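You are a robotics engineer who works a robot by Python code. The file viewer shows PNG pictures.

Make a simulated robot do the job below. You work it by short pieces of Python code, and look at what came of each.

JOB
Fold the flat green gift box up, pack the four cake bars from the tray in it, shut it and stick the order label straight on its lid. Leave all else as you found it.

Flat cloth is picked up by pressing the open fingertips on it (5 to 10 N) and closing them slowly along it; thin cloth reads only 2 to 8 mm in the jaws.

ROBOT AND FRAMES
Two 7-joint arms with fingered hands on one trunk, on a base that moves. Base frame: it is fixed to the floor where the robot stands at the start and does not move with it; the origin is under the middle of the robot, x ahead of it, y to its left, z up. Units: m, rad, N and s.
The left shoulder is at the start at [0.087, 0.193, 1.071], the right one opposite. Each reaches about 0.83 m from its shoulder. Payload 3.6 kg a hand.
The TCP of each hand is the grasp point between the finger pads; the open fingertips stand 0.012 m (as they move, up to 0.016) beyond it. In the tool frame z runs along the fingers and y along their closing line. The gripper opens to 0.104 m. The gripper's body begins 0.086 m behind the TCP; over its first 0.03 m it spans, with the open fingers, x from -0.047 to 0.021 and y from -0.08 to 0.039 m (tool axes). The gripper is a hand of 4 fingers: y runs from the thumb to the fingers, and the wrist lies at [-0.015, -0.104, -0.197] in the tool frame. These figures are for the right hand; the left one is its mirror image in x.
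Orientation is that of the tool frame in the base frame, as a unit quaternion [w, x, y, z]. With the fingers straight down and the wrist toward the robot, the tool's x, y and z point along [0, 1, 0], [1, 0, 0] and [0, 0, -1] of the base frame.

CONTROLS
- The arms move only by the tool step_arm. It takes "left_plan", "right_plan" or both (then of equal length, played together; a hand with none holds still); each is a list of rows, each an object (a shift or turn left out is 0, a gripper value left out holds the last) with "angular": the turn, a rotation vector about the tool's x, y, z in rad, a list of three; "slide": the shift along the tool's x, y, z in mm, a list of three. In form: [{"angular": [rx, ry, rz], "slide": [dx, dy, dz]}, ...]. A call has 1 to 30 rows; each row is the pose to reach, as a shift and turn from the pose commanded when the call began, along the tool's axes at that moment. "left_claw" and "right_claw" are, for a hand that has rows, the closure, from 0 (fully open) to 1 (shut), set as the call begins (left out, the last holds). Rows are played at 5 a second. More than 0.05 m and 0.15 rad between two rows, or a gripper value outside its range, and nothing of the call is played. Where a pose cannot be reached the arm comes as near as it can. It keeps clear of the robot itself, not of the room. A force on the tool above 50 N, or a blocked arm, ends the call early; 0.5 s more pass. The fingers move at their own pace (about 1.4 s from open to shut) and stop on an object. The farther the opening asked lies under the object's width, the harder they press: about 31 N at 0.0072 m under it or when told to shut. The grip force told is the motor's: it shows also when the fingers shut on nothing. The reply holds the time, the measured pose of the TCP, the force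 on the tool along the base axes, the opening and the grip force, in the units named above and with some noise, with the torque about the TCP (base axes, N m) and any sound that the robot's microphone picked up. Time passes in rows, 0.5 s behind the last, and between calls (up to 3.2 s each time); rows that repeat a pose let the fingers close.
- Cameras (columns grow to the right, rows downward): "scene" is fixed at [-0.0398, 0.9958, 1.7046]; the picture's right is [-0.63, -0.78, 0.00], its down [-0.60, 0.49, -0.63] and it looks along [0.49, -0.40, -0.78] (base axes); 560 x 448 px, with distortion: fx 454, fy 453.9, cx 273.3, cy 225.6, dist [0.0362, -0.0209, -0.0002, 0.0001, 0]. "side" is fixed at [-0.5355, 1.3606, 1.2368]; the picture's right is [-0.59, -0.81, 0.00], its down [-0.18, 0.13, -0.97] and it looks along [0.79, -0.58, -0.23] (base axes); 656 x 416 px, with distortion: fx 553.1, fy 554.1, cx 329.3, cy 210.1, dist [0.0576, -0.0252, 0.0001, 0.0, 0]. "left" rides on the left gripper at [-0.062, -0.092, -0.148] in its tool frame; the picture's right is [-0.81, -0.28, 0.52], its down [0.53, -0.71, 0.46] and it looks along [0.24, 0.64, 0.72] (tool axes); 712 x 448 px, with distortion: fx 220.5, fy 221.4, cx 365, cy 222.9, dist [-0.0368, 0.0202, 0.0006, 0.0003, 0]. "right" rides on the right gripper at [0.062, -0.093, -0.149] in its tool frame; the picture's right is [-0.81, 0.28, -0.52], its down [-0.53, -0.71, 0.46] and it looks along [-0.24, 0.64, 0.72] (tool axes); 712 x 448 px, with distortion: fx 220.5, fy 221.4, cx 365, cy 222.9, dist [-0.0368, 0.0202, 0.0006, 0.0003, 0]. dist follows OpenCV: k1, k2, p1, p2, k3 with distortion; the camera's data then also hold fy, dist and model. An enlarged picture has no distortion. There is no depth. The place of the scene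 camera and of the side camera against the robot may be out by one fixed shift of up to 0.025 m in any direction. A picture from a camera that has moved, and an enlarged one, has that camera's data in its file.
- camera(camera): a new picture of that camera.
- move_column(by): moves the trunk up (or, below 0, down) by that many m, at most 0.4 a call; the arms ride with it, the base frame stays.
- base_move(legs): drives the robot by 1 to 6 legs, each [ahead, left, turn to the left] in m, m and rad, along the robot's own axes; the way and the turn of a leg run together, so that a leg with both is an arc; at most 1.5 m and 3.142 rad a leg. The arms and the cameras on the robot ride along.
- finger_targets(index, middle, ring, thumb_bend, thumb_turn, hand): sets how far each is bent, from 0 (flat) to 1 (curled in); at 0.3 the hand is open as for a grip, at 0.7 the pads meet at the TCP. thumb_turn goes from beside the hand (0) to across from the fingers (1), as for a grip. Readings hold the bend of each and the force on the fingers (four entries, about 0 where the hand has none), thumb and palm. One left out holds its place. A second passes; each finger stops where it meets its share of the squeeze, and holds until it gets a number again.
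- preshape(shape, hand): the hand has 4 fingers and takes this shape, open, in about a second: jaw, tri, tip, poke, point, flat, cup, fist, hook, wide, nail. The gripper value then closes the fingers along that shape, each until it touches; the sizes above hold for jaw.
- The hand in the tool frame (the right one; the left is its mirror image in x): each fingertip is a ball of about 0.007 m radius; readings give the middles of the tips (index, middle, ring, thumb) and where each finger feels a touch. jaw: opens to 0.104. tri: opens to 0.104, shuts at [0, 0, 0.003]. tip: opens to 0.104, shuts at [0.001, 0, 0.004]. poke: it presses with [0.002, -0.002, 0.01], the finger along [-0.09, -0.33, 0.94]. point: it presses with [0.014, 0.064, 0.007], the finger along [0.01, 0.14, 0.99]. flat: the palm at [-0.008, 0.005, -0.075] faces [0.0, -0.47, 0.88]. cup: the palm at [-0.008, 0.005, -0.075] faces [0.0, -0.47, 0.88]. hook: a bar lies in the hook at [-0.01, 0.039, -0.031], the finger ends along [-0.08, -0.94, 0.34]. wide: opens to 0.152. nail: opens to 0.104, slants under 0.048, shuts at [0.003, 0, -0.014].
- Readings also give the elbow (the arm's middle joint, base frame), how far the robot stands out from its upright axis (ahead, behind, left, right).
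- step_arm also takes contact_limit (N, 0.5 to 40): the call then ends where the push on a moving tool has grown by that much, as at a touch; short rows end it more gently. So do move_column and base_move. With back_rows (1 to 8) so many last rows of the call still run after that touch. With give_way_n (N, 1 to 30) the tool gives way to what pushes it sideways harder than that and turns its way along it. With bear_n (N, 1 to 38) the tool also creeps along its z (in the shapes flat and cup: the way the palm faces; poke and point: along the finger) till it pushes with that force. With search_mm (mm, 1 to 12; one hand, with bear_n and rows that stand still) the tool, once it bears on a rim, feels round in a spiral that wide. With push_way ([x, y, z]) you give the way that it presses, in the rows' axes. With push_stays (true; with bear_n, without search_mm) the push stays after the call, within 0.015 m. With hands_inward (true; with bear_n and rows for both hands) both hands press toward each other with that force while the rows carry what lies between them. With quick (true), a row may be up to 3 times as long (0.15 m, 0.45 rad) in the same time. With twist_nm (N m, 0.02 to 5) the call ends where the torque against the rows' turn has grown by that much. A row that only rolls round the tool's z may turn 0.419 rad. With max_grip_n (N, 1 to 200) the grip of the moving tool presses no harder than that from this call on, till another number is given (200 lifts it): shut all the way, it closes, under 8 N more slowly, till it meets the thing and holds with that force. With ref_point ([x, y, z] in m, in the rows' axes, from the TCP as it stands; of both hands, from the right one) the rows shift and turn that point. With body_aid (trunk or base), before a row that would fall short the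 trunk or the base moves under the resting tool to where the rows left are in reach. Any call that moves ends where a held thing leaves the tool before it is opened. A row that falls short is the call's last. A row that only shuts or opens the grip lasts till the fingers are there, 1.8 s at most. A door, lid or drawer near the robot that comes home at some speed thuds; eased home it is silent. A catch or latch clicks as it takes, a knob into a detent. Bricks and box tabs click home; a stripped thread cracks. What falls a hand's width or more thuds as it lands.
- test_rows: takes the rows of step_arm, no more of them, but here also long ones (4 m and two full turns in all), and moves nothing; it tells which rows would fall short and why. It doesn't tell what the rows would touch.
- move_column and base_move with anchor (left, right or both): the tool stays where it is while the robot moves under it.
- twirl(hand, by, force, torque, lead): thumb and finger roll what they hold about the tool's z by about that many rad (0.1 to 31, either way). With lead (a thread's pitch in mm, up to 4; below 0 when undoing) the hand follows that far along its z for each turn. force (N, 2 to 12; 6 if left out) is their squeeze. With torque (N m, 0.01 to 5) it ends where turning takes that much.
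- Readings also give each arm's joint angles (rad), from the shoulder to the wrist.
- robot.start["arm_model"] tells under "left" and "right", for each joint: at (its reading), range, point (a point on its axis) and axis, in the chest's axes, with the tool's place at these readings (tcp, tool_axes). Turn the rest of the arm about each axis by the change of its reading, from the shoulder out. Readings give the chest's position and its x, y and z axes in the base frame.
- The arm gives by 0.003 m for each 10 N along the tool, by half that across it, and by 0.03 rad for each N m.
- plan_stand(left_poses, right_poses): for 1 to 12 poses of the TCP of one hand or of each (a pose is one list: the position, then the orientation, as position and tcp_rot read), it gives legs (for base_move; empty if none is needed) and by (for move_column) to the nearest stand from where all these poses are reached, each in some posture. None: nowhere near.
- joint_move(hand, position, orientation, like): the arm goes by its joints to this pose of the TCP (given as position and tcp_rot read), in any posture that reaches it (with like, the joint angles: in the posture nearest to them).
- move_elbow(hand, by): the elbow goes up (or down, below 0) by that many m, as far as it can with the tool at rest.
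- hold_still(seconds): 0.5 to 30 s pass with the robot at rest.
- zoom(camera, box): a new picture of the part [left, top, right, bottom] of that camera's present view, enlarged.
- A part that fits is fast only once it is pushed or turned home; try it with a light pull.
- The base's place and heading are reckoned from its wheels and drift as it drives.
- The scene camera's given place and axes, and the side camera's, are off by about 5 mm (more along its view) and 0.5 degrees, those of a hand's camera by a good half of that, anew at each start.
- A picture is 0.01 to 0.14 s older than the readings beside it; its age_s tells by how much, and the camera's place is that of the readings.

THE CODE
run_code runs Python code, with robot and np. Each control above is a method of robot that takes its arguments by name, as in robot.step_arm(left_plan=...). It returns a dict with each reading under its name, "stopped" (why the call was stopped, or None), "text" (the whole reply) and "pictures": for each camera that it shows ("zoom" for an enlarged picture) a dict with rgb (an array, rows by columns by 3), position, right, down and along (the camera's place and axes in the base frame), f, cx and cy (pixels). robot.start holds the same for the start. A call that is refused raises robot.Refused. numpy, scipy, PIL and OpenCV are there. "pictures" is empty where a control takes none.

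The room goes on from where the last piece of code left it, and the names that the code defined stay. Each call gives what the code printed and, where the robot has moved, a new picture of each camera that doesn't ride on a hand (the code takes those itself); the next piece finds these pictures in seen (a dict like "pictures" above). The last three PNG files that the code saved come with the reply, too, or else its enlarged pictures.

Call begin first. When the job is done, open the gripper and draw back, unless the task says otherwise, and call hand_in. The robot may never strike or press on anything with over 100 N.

Request:
begin()

```text
The code runs in /workdir/runs/start0.
time: 0.0
left_position: [0.3505, 0.4626, 1.0581]
left_tcp_rot: [0.0, 0.707, 0.707, 0.0]
left_wrist_force: [-0.2, 0.7, 0.4]
left_ft_torque: [0.0, 0.0, -0.01]
left_opening: 0.1035
left_gripper_force: 0.2
left_shape: jaw
left_bend: [0.3, 0.3, 0.3, 0.3, 0.97]
left_finger forces: [0.1, 0.0, 0.0, 0.0, 0.0, 0.1]
left_fingertips: [[-0.0055, 0.0579, 0.0025], [0.0109, 0.0586, 0.0042], [0.0275, 0.06, 0.0001], [-0.0004, -0.0592, 0.0015]]
left_joint angles: [0.468, 1.3, 1.112, 1.993, 1.518, -1.937, 0.19]
left_elbow: [0.0912, 0.4973, 1.0094]
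right_position: [0.4201, 0.0223, 1.098]
right_tcp_rot: [0.0, 0.708, 0.706, 0.0]
right_wrist_force: [0.4, 0.6, -0.4]
right_ft_torque: [-0.02, -0.02, -0.02]
right_opening: 0.1035
right_gripper_force: 0.1
right_shape: jaw
right_bend: [0.3, 0.3, 0.3, 0.3, 0.97]
right_finger forces: [0.1, 0.1, 0.0, 0.0, 0.0, 0.1]
right_fingertips: [[0.0052, 0.0576, 0.0025], [-0.0108, 0.0593, 0.0036], [-0.0282, 0.0588, 0.0], [0.0001, -0.0593, 0.0028]]
right_joint angles: [2.52, 0.288, -1.121, 1.984, 1.44, -2.011, 1.604]
right_elbow: [0.3687, -0.2546, 1.1855]
trunk travel left (down, up): [-0.3, 0.236]
robot x, y, heading: [-0.0008, -0.0012, 0.0]
stands out: [0.496, 0.284, 0.572, 0.321]
chest position: [0.0694, 0.0007, 1.0824]
chest axes: [[0.8266, 0.0, -0.5628], [0.0, 1.0, 0.0], [0.5628, 0.0, 0.8266]]
at 0 s; pictures: scene, side
```

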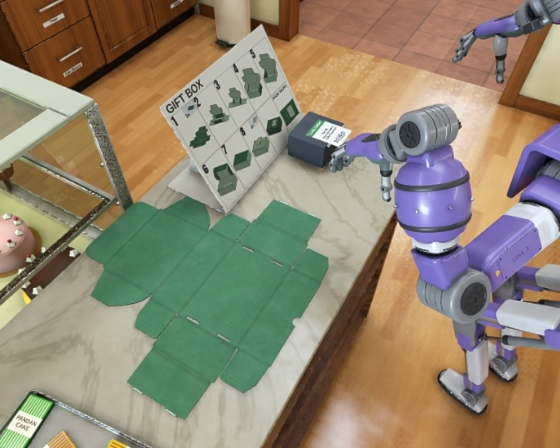

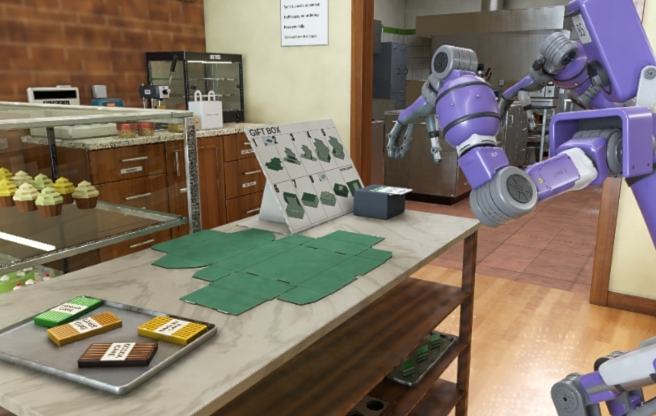

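```python
from PIL import Image
import json
def sv(p,name,scale=1):
    im=Image.fromarray(p['rgb'] if isinstance(p,dict) else p)
    if scale!=1: im=im.resize((int(im.width*scale),int(im.height*scale)),Image.LANCZOS)
    im.save(name)
print(robot.start.keys())
print(robot.start['arm_model'])
r=robot.zoom(camera='scene',box=[150,15,320,225]); z=r['pictures']['zoom']; print({k:v for k,v in z.items() if k!='rgb'}, z['rgb'].shape); sv(z,'a.png')
r=robot.zoom(camera='side',box=[235,110,375,240]); z=r['pictures']['zoom']; sv(z,'b.png')
r=robot.zoom(camera='scene',box=[70,180,350,430]); z=r['pictures']['zoom']; sv(z,'c.png')
```

```text
dict_keys(['stopped', 'text', 'time', 'left_position', 'left_tcp_rot', 'left_wrist_force', 'left_ft_torque', 'left_opening', 'left_gripper_force', 'left_shape', 'left_bend', 'left_finger forces', 'left_fingertips', 'left_joint angles', 'left_elbow', 'right_position', 'right_tcp_rot', 'right_wrist_force', 'right_ft_torque', 'right_opening', 'right_gripper_force', 'right_shape', 'right_bend', 'right_finger forces', 'right_fingertips', 'right_joint angles', 'right_elbow', 'trunk travel left (down, up)', 'robot x, y, heading', 'stands out', 'chest position', 'chest axes', 'pictures', 'arm_model'])
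{'left': {'at': [0.46862, 1.30027, 1.11125, 1.99334, 1.51913, -1.93697, 0.19042], 'range': [[-1.15192, 2.96706], [-0.40143, 2.56563], [-2.56563, 2.56563], [0.03491, 2.51327], [-2.86234, 2.86234], [-2.00713, 2.00713], [-3.00197, 3.00197]], 'point': [[0.02, 0.1246, 0.0], [0.02, 0.1926, 0.0], [0.0313, 0.2828, -0.0223], [0.0578, 0.5002, -0.0461], [0.057, 0.5125, 0.0498], [0.0484, 0.4779, 0.2424], [0.1004, 0.4779, 0.2247]], 'axis': [[0.0, -1.0, 0.0], [0.8922, 0.0, 0.4516], [-0.1207, -0.9636, 0.2385], [0.9927, -0.1186, 0.0234], [0.0443, 0.1767, -0.9833], [-0.0609, -0.9819, -0.1792], [-0.9469, 0.0001, 0.3215]], 'slides': [False, False, False, False, False, False, False], 'tcp': [0.2457, 0.4628, 0.1381], 'tool_axes': [[0.0001, 1.0, 0.0], [0.8266, -0.0001, 0.5628], [0.5628, -0.0001, -0.8266]]}, 'right': {'at': [2.51938, 0.2885, -1.12137, 1.98392, 1.44042, -2.00992, 1.60326], 'range': [[-1.15192, 2.96706], [-0.40143, 2.56563], [-2.56563, 2.56563], [0.03491, 2.51327], [-2.86234, 2.86234], [-2.00713, 2.00713], [-3.00197, 3.00197]], 'point': [[0.02, -0.1246, 0.0], [0.02, -0.1926, 0.0], [0.0723, -0.2192, 0.0729], [0.1884, -0.2562, 0.2565], [0.1631, -0.1703, 0.2928], [0.0826, 0.007, 0.3144], [0.1347, 0.0069, 0.2967]], 'axis': [[0.0, -1.0, 0.0], [0.8126, 0.0, -0.5828], [0.5587, -0.2845, 0.779], [-0.8039, -0.4165, 0.4245], [-0.4109, 0.905, 0.1099], [0.3217, 0.0312, 0.9463], [0.9468, -0.0009, -0.3219]], 'slides': [False, False, False, False, False, False, False], 'tcp': [0.2799, 0.0218, 0.21], 'tool_axes': [[0.0013, 1.0, 0.0009], [0.8268, -0.0015, 0.5624], [0.5624, 0.0, -0.8268]]}}
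{'position': array([-0.0398,  0.9958,  1.7046]), 'right': array([-0.6298, -0.7767,  0.    ]), 'down': array([-0.6029,  0.4889, -0.6305]), 'along': array([ 0.4898, -0.3971, -0.7762]), 'f': 969.7, 'cx': 361.4, 'cy': 446.5, 'age_s': 0.035} (445, 560, 3)
at 0 s; pictures: a.png, b.png, c.png
```

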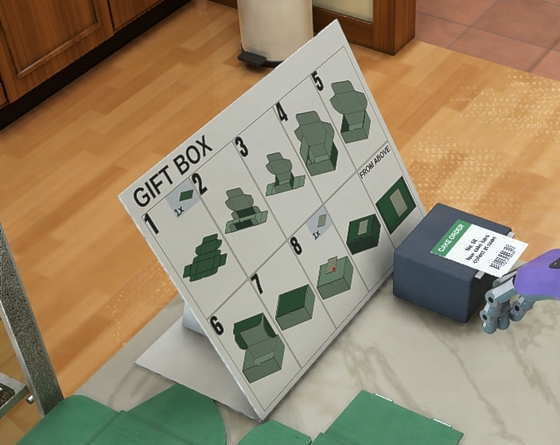

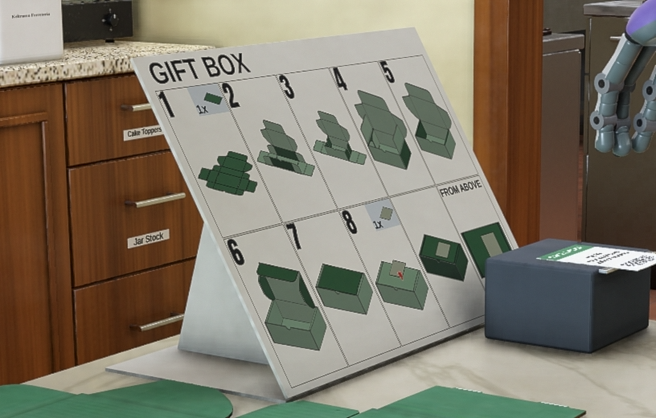

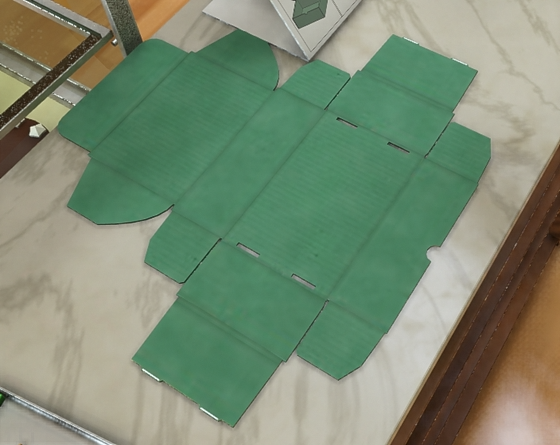

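```python
r=robot.zoom(camera='side',box=[268,122,358,182]); z=r['pictures']['zoom']; sv(z,'a.png',1.6)
r=robot.zoom(camera='side',box=[275,165,375,225]); z=r['pictures']['zoom']; sv(z,'b.png',1.6)
r=robot.zoom(camera='scene',box=[190,40,290,130]); z=r['pictures']['zoom']; sv(z,'c.png',1.6)
```

```text
at 0 s; pictures: a.png, b.png, c.png
```

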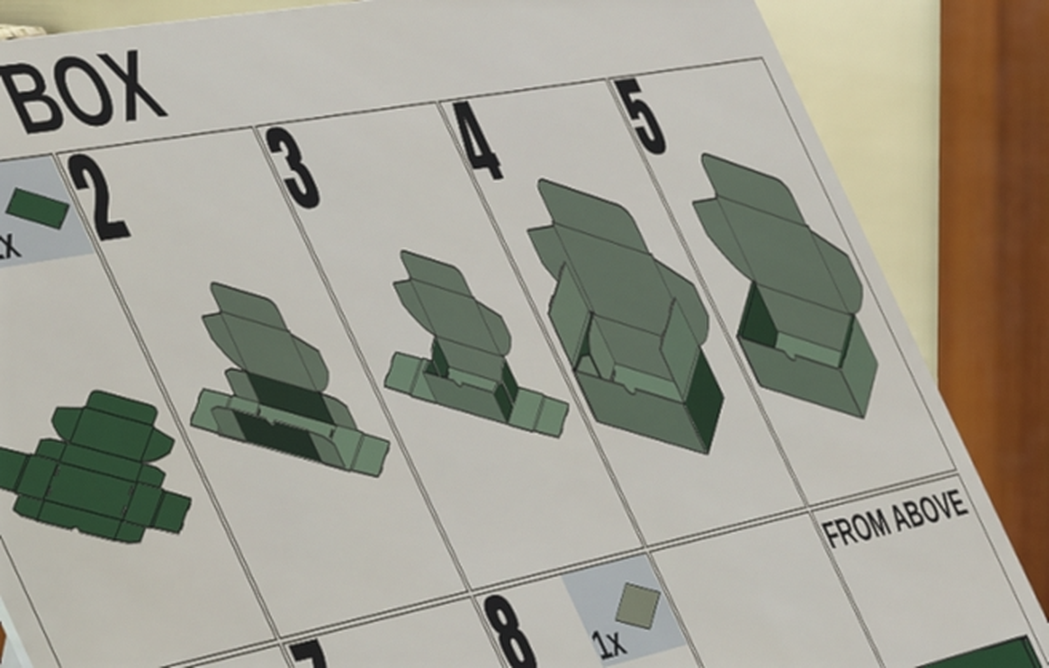

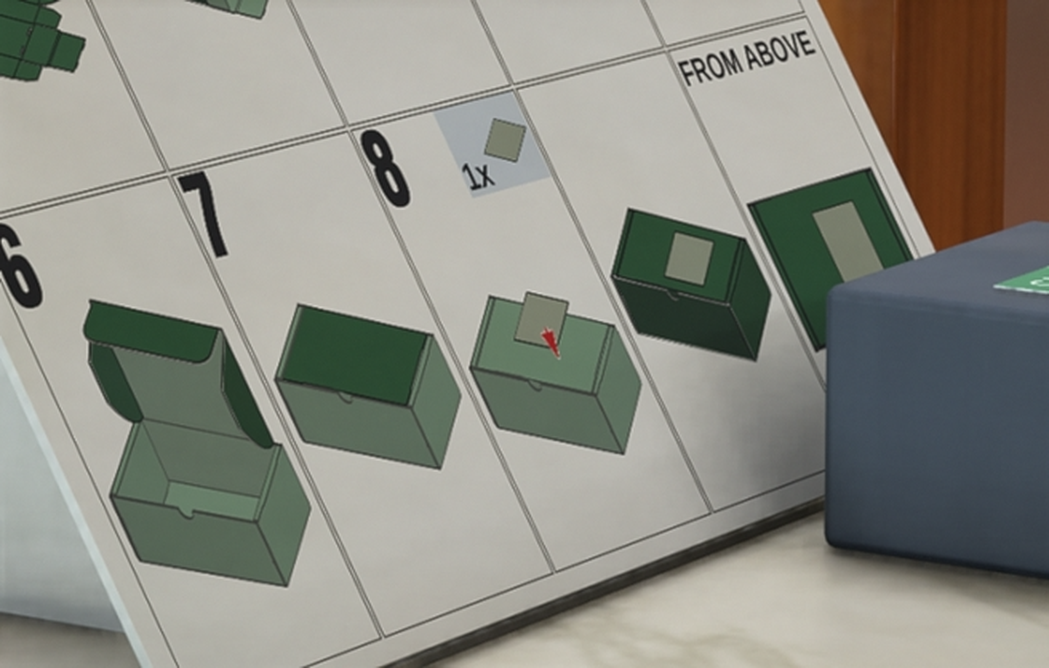

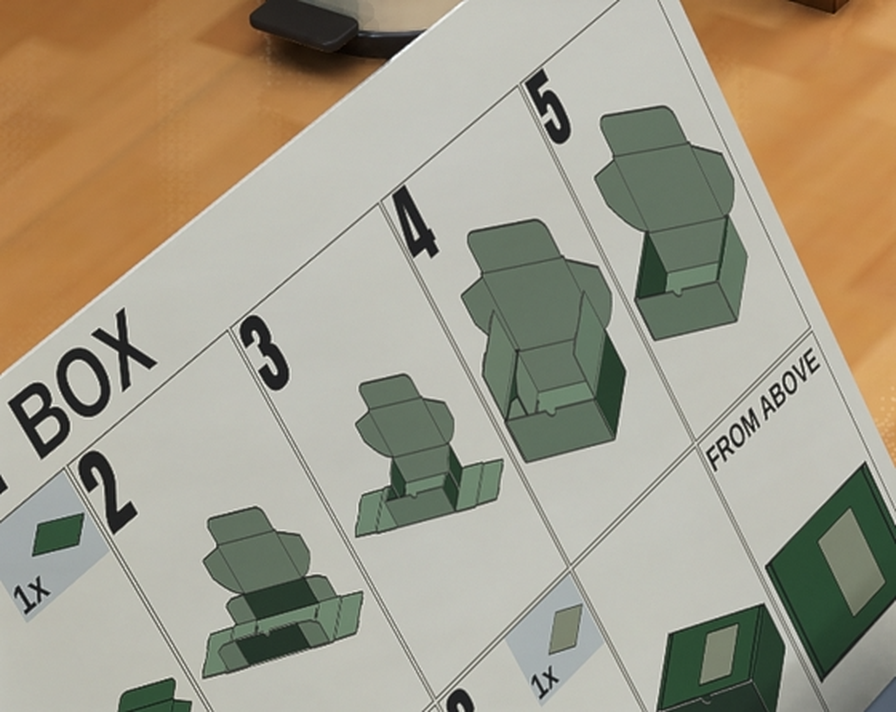

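```python
r=robot.camera(camera='left'); z=r['pictures']['left']; sv(z,'a.png',1.5);print({k:v for k,v in z.items() if k!='rgb'})
r=robot.camera(camera='right'); z=r['pictures']['right']; sv(z,'b.png',1.5);print({k:v for k,v in z.items() if k!='rgb'})
r=robot.zoom(camera='side',box=[0,280,230,400]); z=r['pictures']['zoom']; sv(z,'c.png',1.6)
print({k:v for k,v in robot.start['pictures']['scene'].items() if k!='rgb'})
print({k:v for k,v in robot.start['pictures']['side'].items() if k!='rgb'})
```

```text
{'position': array([0.2582, 0.4006, 1.205 ]), 'right': array([-0.2747, -0.8108, -0.5169]), 'down': array([-0.7139,  0.532 , -0.4553]), 'along': array([ 0.6442,  0.2439, -0.725 ]), 'f': 220.5, 'cx': 365.0, 'cy': 222.9, 'fy': 221.4, 'dist': array([-0.0368,  0.0202,  0.0006,  0.0003,  0.    ]), 'model': 'radial', 'age_s': 0.022}
{'position': array([0.327 , 0.0841, 1.2477]), 'right': array([ 0.2734, -0.8105,  0.5181]), 'down': array([-0.7144, -0.5318, -0.4549]), 'along': array([ 0.6442, -0.2457, -0.7244]), 'f': 220.5, 'cx': 365.0, 'cy': 222.9, 'fy': 221.4, 'dist': array([-0.0368,  0.0202,  0.0006,  0.0003,  0.    ]), 'model': 'radial', 'age_s': 0.036}
{'position': array([-0.0398,  0.9958,  1.7046]), 'right': array([-0.6298, -0.7767,  0.    ]), 'down': array([-0.6029,  0.4889, -0.6305]), 'along': array([ 0.4898, -0.3971, -0.7762]), 'f': 454.0, 'cx': 273.3, 'cy': 225.6, 'fy': 453.9, 'dist': array([ 0.0362, -0.0209, -0.0002,  0.0001,  0.    ]), 'model': 'radial', 'age_s': 0.035}
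{'position': array([-0.5355,  1.3606,  1.2368]), 'right': array([-0.5911, -0.8066,  0.    ]), 'down': array([-0.184 ,  0.1349, -0.9736]), 'along': array([ 0.7853, -0.5755, -0.2282]), 'f': 553.1, 'cx': 329.3, 'cy': 210.1, 'fy': 554.1, 'dist': array([ 0.0576, -0.0252,  0.0001,  0.    ,  0.    ]), 'model': 'radial', 'age_s': 0.018}
at 0 s; pictures: a.png, b.png, c.png
```

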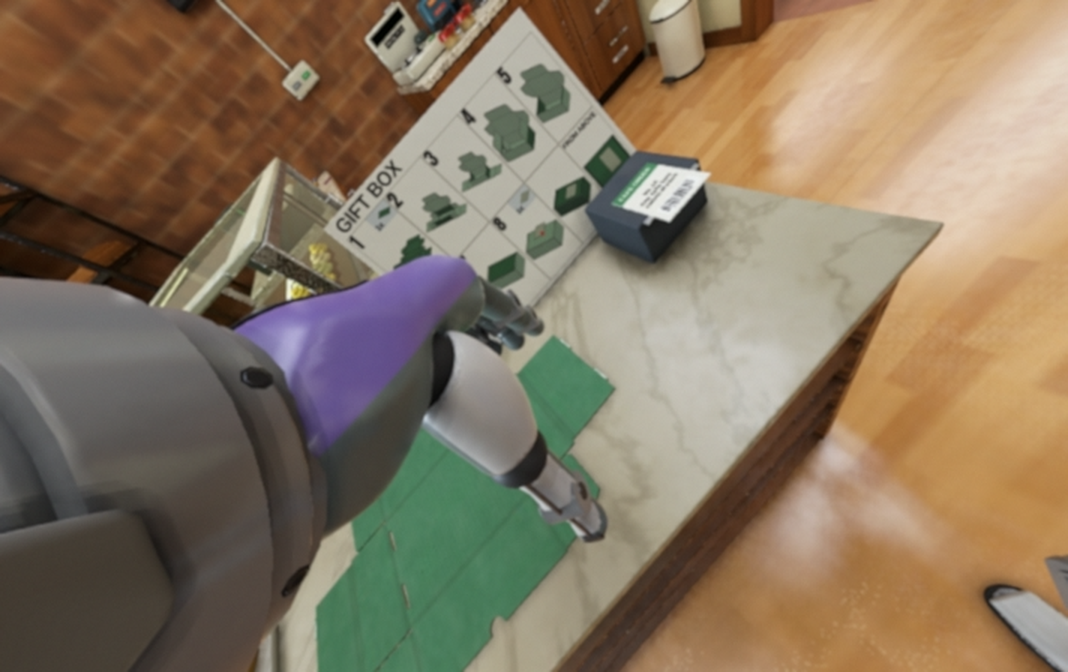

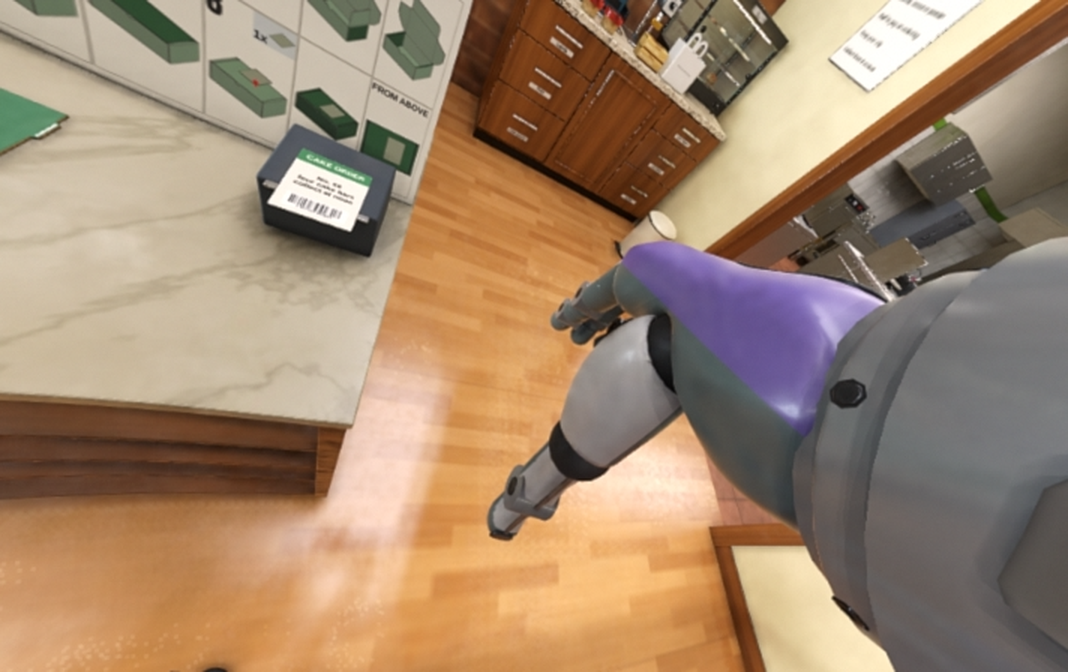

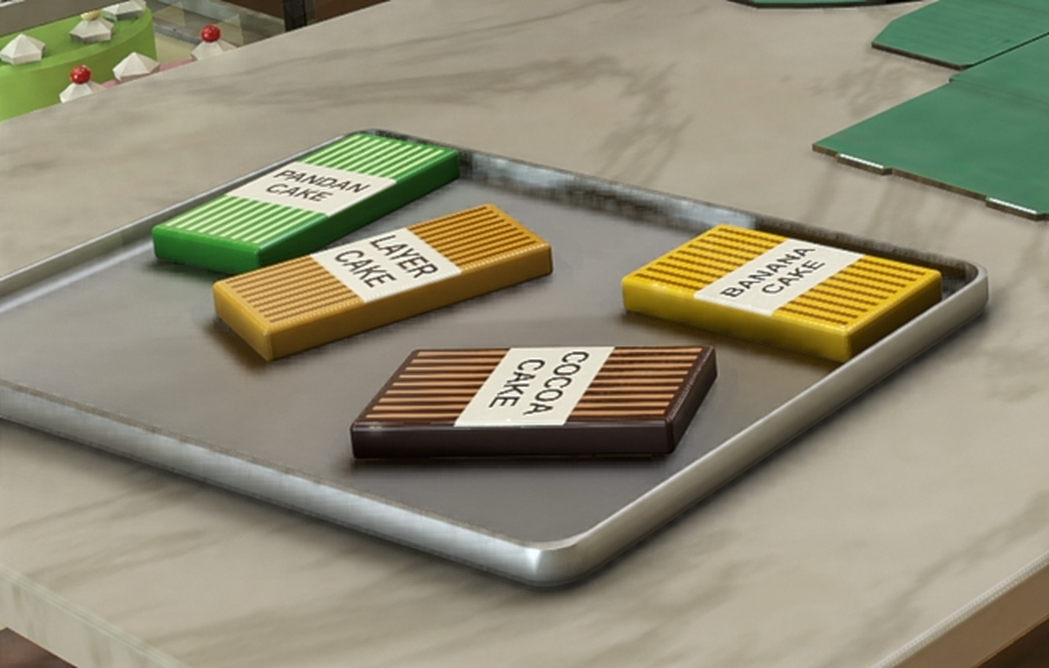

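```python
import cv2, time
from scipy.spatial.transform import Rotation as Rot
from PIL import ImageDraw
def K(c):
    return np.array([[c['f'],0,c['cx']],[0,c.get('fy',c['f']),c['cy']],[0,0,1.]]), np.array(c.get('dist',np.zeros(5)),float)
def Rc(c):
    R=np.array([c['right'],c['down'],c['along']],float)
    u,s,vt=np.linalg.svd(R); return u@vt
def ray(c,uv):
    k,d=K(c); n=cv2.undistortPoints(np.array([[uv]],float),k,d)[0,0]
    v=Rc(c).T@np.array([n[0],n[1],1.]); return np.array(c['position'],float),v/np.linalg.norm(v)
def onz(c,uv,z):
    o,v=ray(c,uv); return o+v*(z-o[2])/v[2]
def proj(c,P):
    P=np.array(P,float).reshape(-1,3); k,d=K(c)
    X=(P-np.array(c['position']))@Rc(c).T
    x=X[:,0]/X[:,2]; y=X[:,1]/X[:,2]; r2=x*x+y*y
    f=1+d[0]*r2+d[1]*r2**2+d[4]*r2**3
    xd=x*f+2*d[2]*x*y+d[3]*(r2+2*x*x); yd=y*f+d[2]*(r2+2*y*y)+2*d[3]*x*y
    out=np.stack([k[0,0]*xd+k[0,2],k[1,1]*yd+k[1,2]],1)
    out[X[:,2]<=0]=-1e4
    return out
def tri(obs):
    A=np.zeros((3,3));b=np.zeros(3)
    rs=[ray(c,uv) for c,uv in obs]
    for o,v in rs:
        M=np.eye(3)-np.outer(v,v);A+=M;b+=M@o
    p=np.linalg.solve(A,b)
    return p,[float(np.linalg.norm(np.cross(p-o,v))) for o,v in rs]
def topview(c,z,xr,yr,res=0.0005,grid=0.05):
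    # picture: up = +x, left = +y
    xs=np.arange(xr[1],xr[0],-res); ys=np.arange(yr[1],yr[0],-res)
    X,Y=np.meshgrid(xs,ys,indexing='ij')
    uv=proj(c,np.stack([X.ravel(),Y.ravel(),np.full(X.size,z)],1)).astype(np.float32)
    im=cv2.remap(c['rgb'],uv[:,0].reshape(X.shape),uv[:,1].reshape(X.shape),cv2.INTER_CUBIC)
    im=Image.fromarray(im); d=ImageDraw.Draw(im)
    if grid:
        for x in np.arange(np.ceil(xr[0]/grid)*grid,xr[1],grid):
            for y in np.arange(np.ceil(yr[0]/grid)*grid,yr[1],grid):
                u=(yr[1]-y)/res; v=(xr[1]-x)/res
                d.line([u-3,v,u+3,v],fill=(255,0,0)); d.line([u,v-3,u,v+3],fill=(255,0,0))
            d.text((2,(xr[1]-x)/res),'%.2f'%x,fill=(255,255,0))
        for y in np.arange(np.ceil(yr[0]/grid)*grid,yr[1],grid): d.text(((yr[1]-y)/res,2),'%.2f'%y,fill=(255,255,0))
    return np.array(im)
def zoom(cam,box):
    return robot.zoom(camera=cam,box=[float(b) for b in box])['pictures']['zoom']
def cam(n): return robot.camera(camera=n)['pictures'][n]
zs=zoom('scene',[70,180,350,430]); zd=zoom('side',[145,215,400,325])
sv(zs,'a.png',2); sv(zd,'b.png',2)
print(zs['rgb'].shape,zd['rgb'].shape)
zl=zoom('left',[190,200,450,448]); sv(zl,'c.png',1.5); print(zl['rgb'].shape)
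```

```text
(445, 560, 3) (418, 656, 3)
(449, 712, 3)
at 0 s; pictures: a.png, b.png, c.png
```

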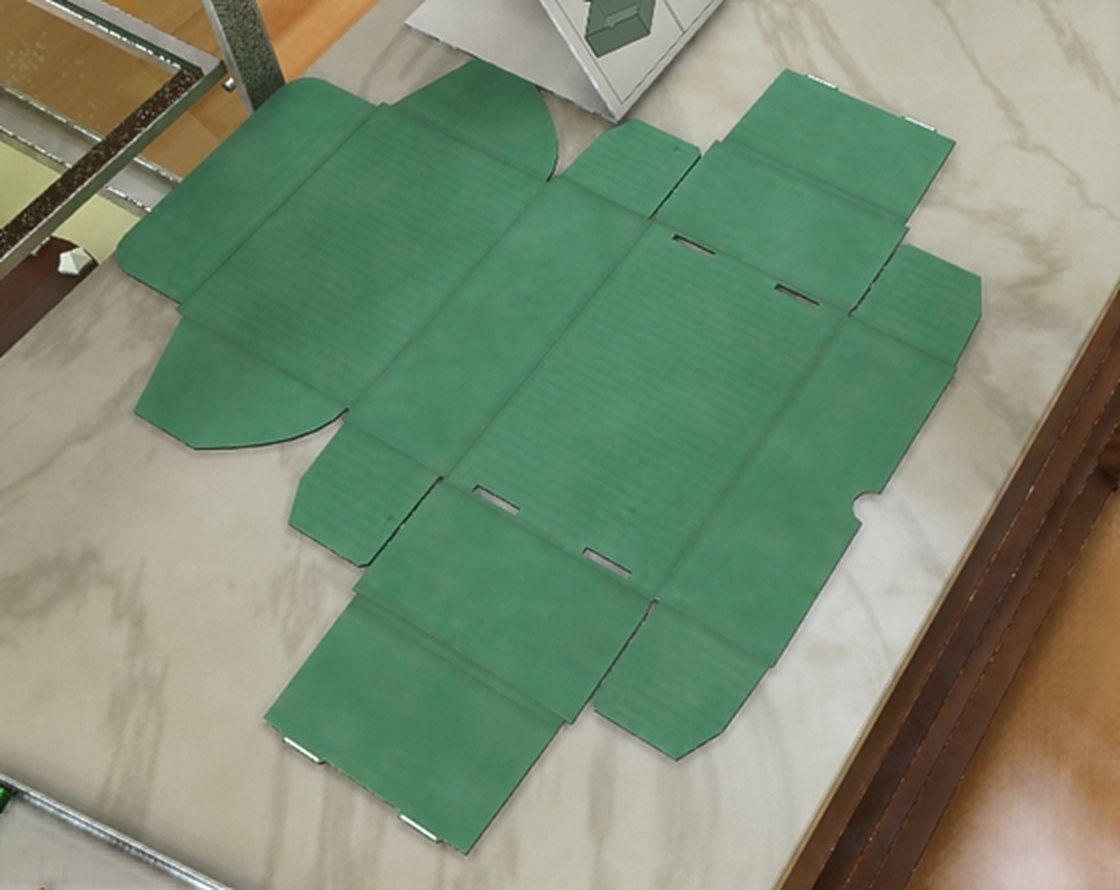

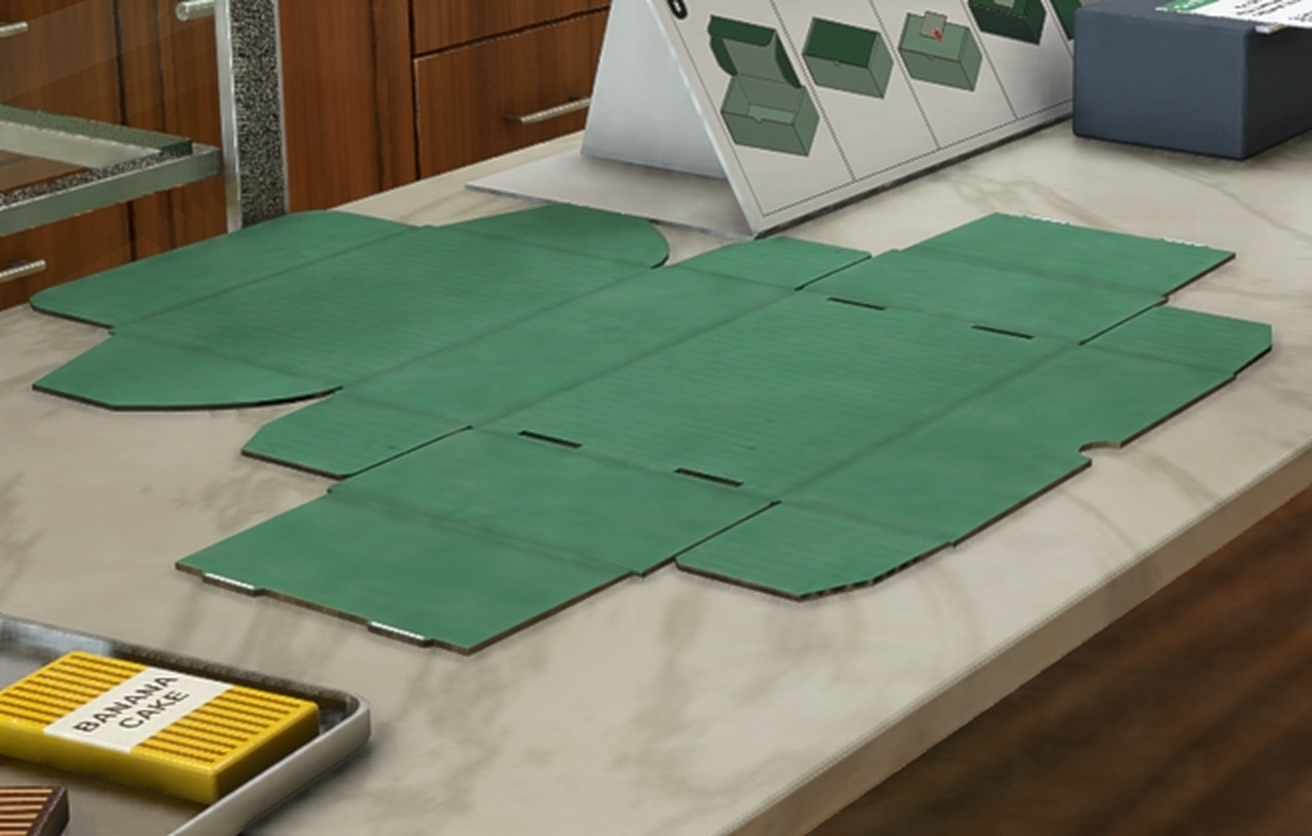

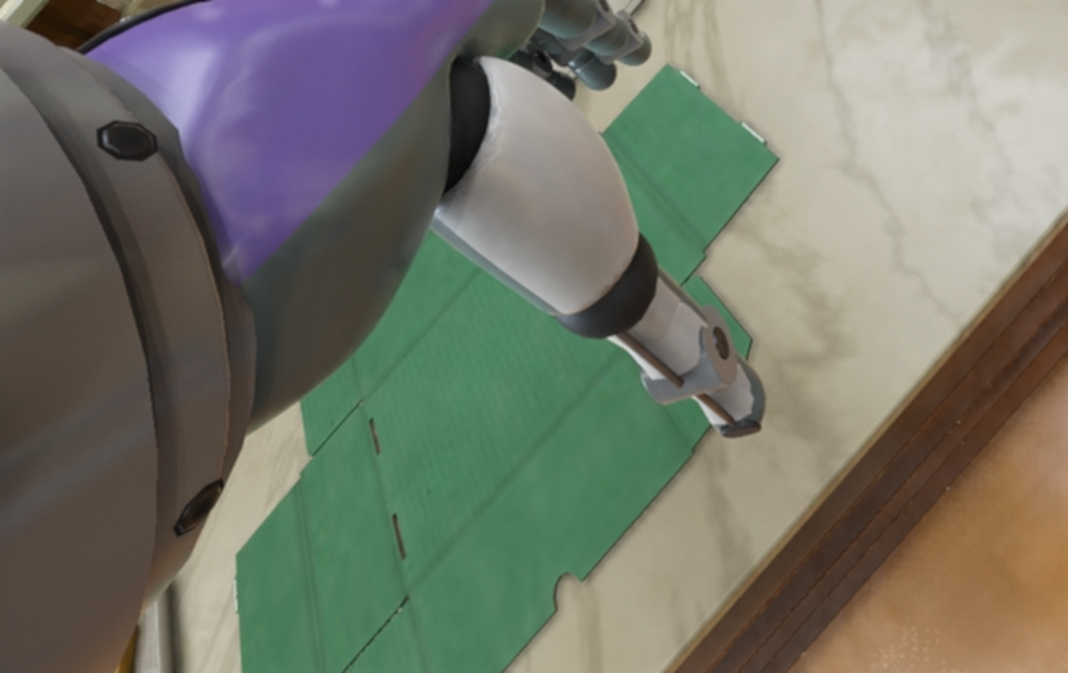

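```python
pts={'R_far':((786,68),(995,212),(668,63)),'R_near':((956,141),(1235,252),(779,158)),'L_far':((264,717),(177,564),(238,555)),'L_near':((467,852),(468,648),None),
'slitLn':((655,600),(778,502),(408,596)),'slitLf':((442,478),(470,427),(361,401)),'slitRn':((851,314),(1082,343),(682,285))}
for k,(a,b,c) in pts.items():
    a=np.array(a)/2;b=np.array(b)/2
    p,e=tri([(zs,a),(zd,b)]); s=f"{k} {p.round(4)} {np.round(e,4)}"
    if c is not None:
        c=np.array(c)/1.5
        p2,e=tri([(zs,a),(zl,c)]); s+=f" | {p2.round(4)} {np.round(e,4)}"
        p2,e=tri([(zd,b),(zl,c)]); s+=f" | {p2.round(4)} {np.round(e,4)}"
    print(s)
```

```text
R_far [0.5644 0.5147 0.8592] [0.0079 0.0079] | [0.5589 0.5086 0.8597] [0.0005 0.0005] | [0.5705 0.5146 0.8534] [0.0059 0.0059]
R_near [0.4392 0.4669 0.8596] [0.007 0.007] | [0.4356 0.4623 0.8621] [0.0015 0.0015] | [0.4447 0.4664 0.8554] [0.0042 0.0042]
L_far [0.3822 1.0166 0.8505] [0.006 0.006] | [0.3784 1.0112 0.8483] [0.0016 0.0016] | [0.3809 1.0202 0.8479] [0.0056 0.0056]
L_near [0.2549 0.9688 0.8521] [0.0052 0.0052]
slitLn [0.3035 0.8166 0.8535] [0.0054 0.0054] | [0.3026 0.8116 0.8503] [0.0008 0.0008] | [0.3063 0.8176 0.8499] [0.0042 0.0042]
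slitLf [0.4432 0.8701 0.8535] [0.007 0.007] | [0.4399 0.864  0.852 ] [0.0002 0.0002] | [0.4452 0.8735 0.85  ] [0.0051 0.0051]
slitRn [0.378  0.6112 0.8571] [0.006 0.006] | [0.4109 0.5794 0.8001] [0.0076 0.0076] | [0.4158 0.5757 0.8335] [0.0116 0.0116]
at 0 s; pictures: none, as the robot has not moved
```

```python
sc=cam('scene'); sd=cam('side')
sv(topview(zs,0.853,(0.15,0.8),(0.4,1.1),0.0006),'a.png')
sv(topview(sc,0.853,(0.0,0.9),(0.0,1.5),0.0012),'b.png')
sv(topview(sd,0.853,(0.0,0.9),(0.0,1.5),0.0012),'c.png')
```

```text
at 0 s; pictures: a.png, b.png, c.png
```

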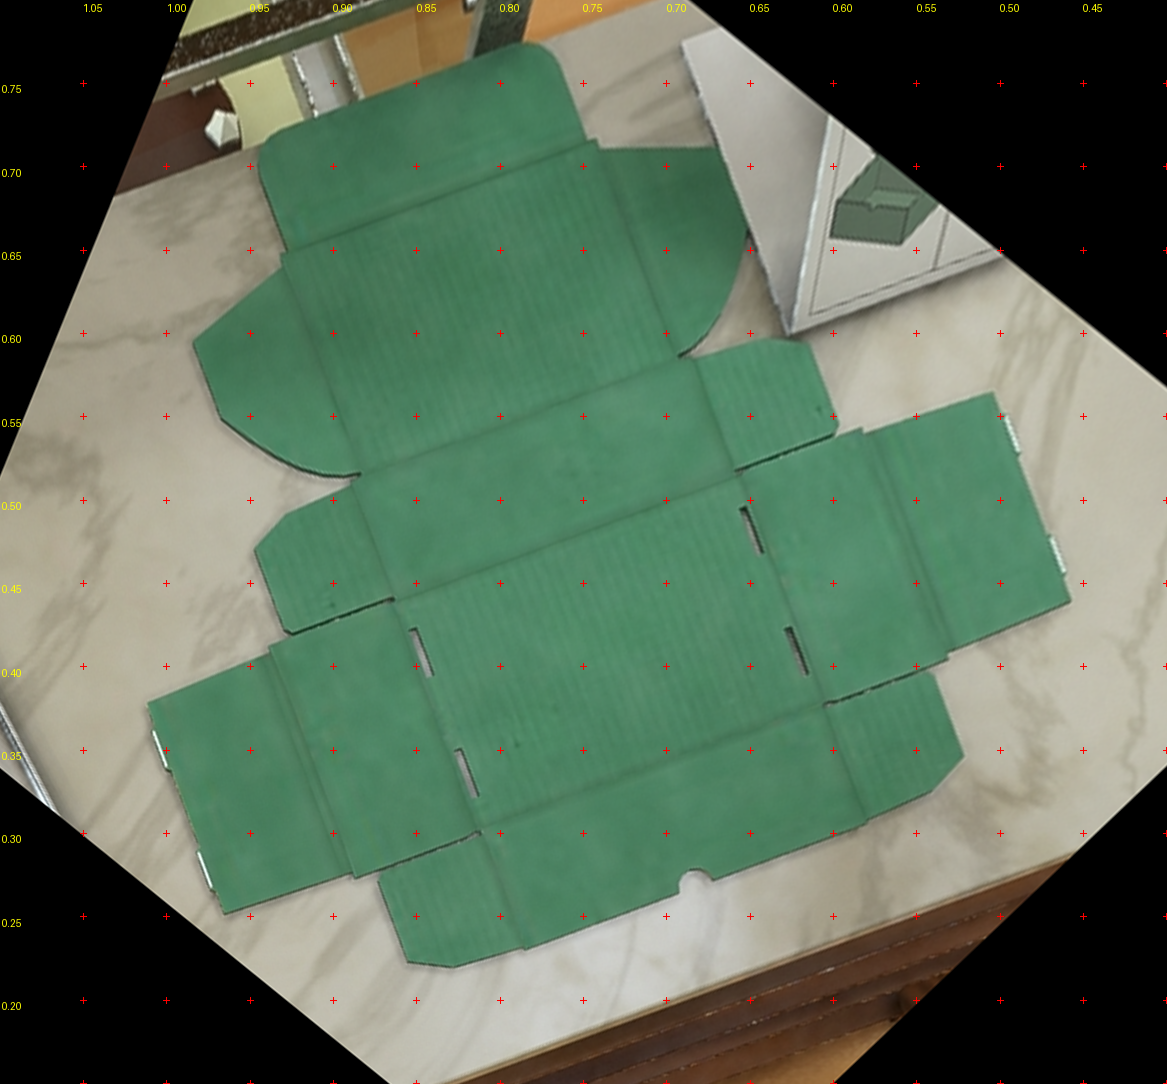

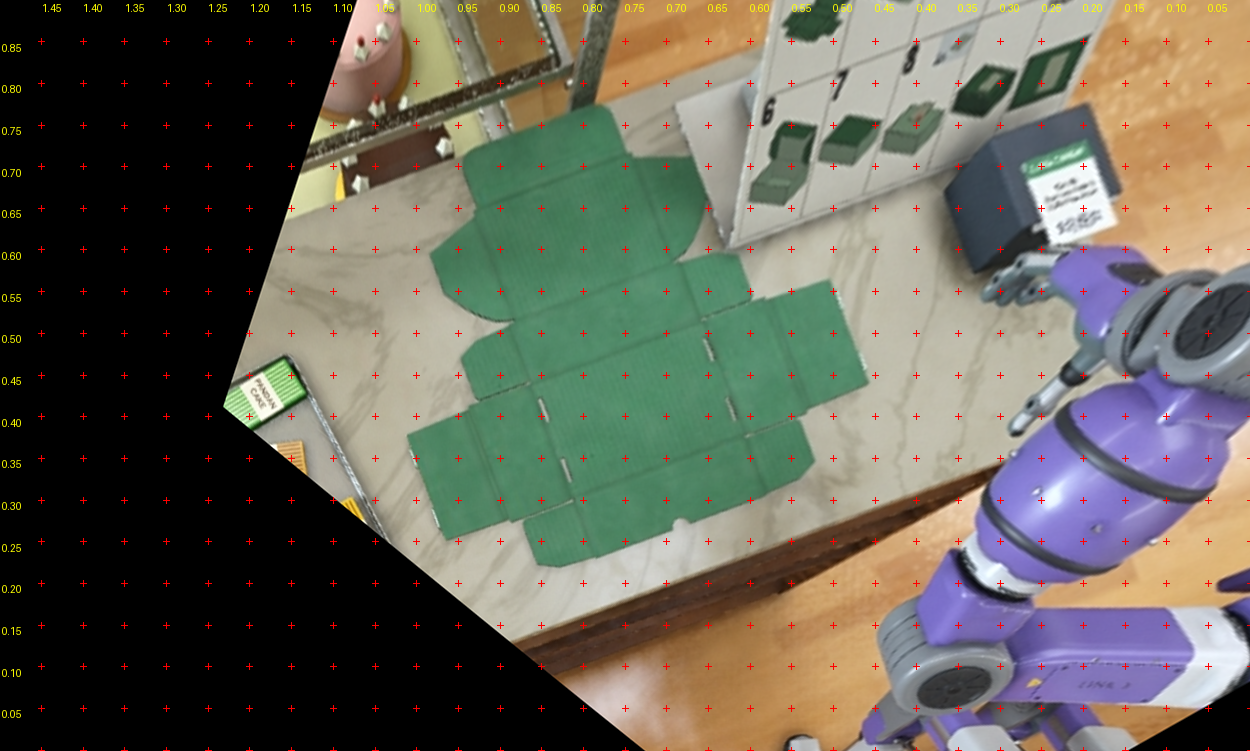

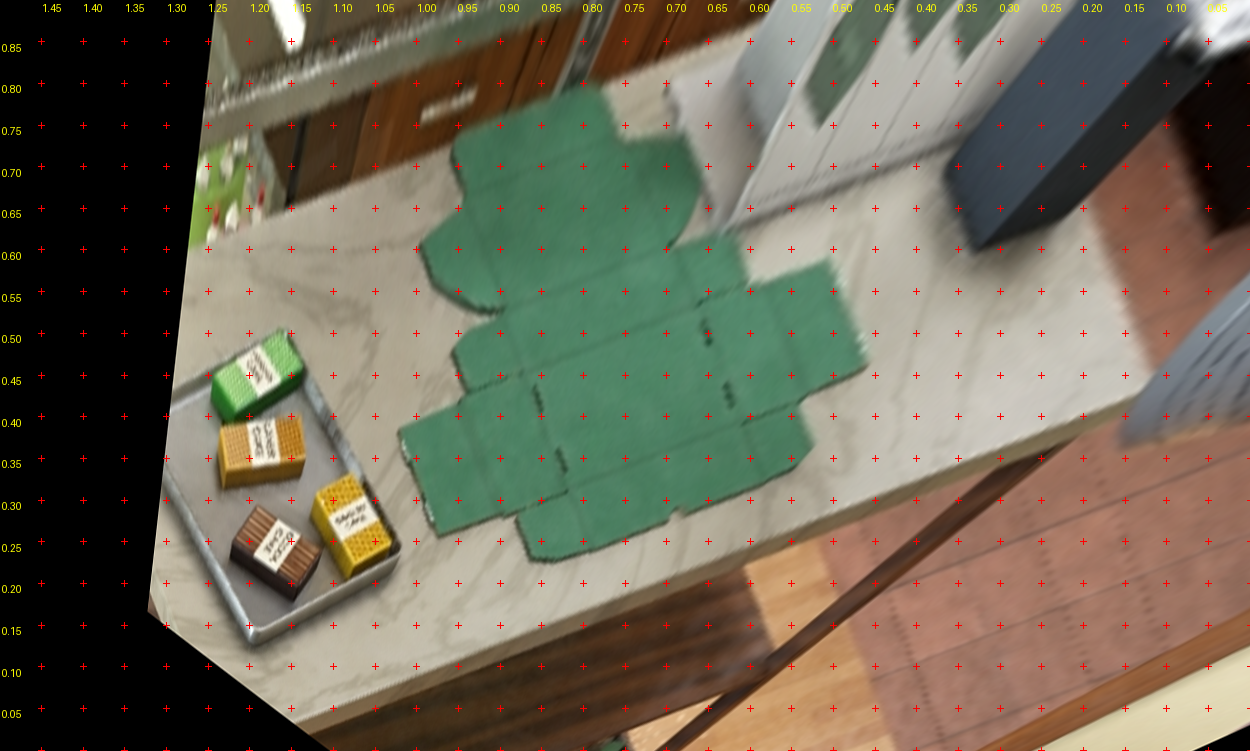

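```python
class Fr:
    def __init__(s,x,y,yaw,z=0.85):
        s.o=np.array([x,y,z],float); s.yaw=yaw; s.R=Rot.from_euler('z',yaw).as_matrix()
    def w(s,p): return np.array(p,float)@s.R.T+s.o
    def l(s,P): return (np.array(P,float)-s.o)@s.R
B0=Fr(0.409,0.7345,np.radians(20.1))
def topB(c,F,h,ur,vr,res=0.0005,grid=0.02,raw=False):
    xs=np.arange(ur[1],ur[0],-res); ys=np.arange(vr[1],vr[0],-res)
    X,Y=np.meshgrid(xs,ys,indexing='ij')
    P=F.w(np.stack([X.ravel(),Y.ravel(),np.full(X.size,h)],1))
    cs=c if isinstance(c,list) else [c]
    im=np.zeros(X.shape+(3,),np.uint8)
    for c in cs:
        uv=proj(c,P).astype(np.float32); U=uv[:,0].reshape(X.shape);V=uv[:,1].reshape(X.shape)
        i2=cv2.remap(c['rgb'],U,V,cv2.INTER_CUBIC)
        m=(U>1)&(V>1)&(U<c['rgb'].shape[1]-2)&(V<c['rgb'].shape[0]-2); im[m]=i2[m]
    if raw: return im
    im=Image.fromarray(im); d=ImageDraw.Draw(im)
    if grid:
        for x in np.arange(np.ceil(ur[0]/grid)*grid,ur[1],grid):
            for y in np.arange(np.ceil(vr[0]/grid)*grid,vr[1],grid):
                u=(vr[1]-y)/res; v=(ur[1]-x)/res
                d.line([u-2,v,u+2,v],fill=(255,0,0)); d.line([u,v-2,u,v+2],fill=(255,0,0))
            d.text((2,(ur[1]-x)/res-5),'%d'%round(x*1000),fill=(255,255,0))
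        for y in np.arange(np.ceil(vr[0]/grid)*grid,vr[1],grid): d.text(((vr[1]-y)/res-8,2),'%d'%round(y*1000),fill=(255,255,0))
    return np.array(im)
tiles=[zoom('scene',[x,y,x+110,y+88]) for x in (75,160,245) for y in (185,240,295,345)]
tv=topB(tiles,B0,0.003,(-0.22,0.38),(-0.31,0.31),0.0005)
sv(tv,'a.png')
sv(zoom('side',[170,270,280,325]),'b.png',2)
sv(zoom('side',[270,235,400,315]),'c.png',2)
```

```text
at 0 s; pictures: a.png, b.png, c.png
```

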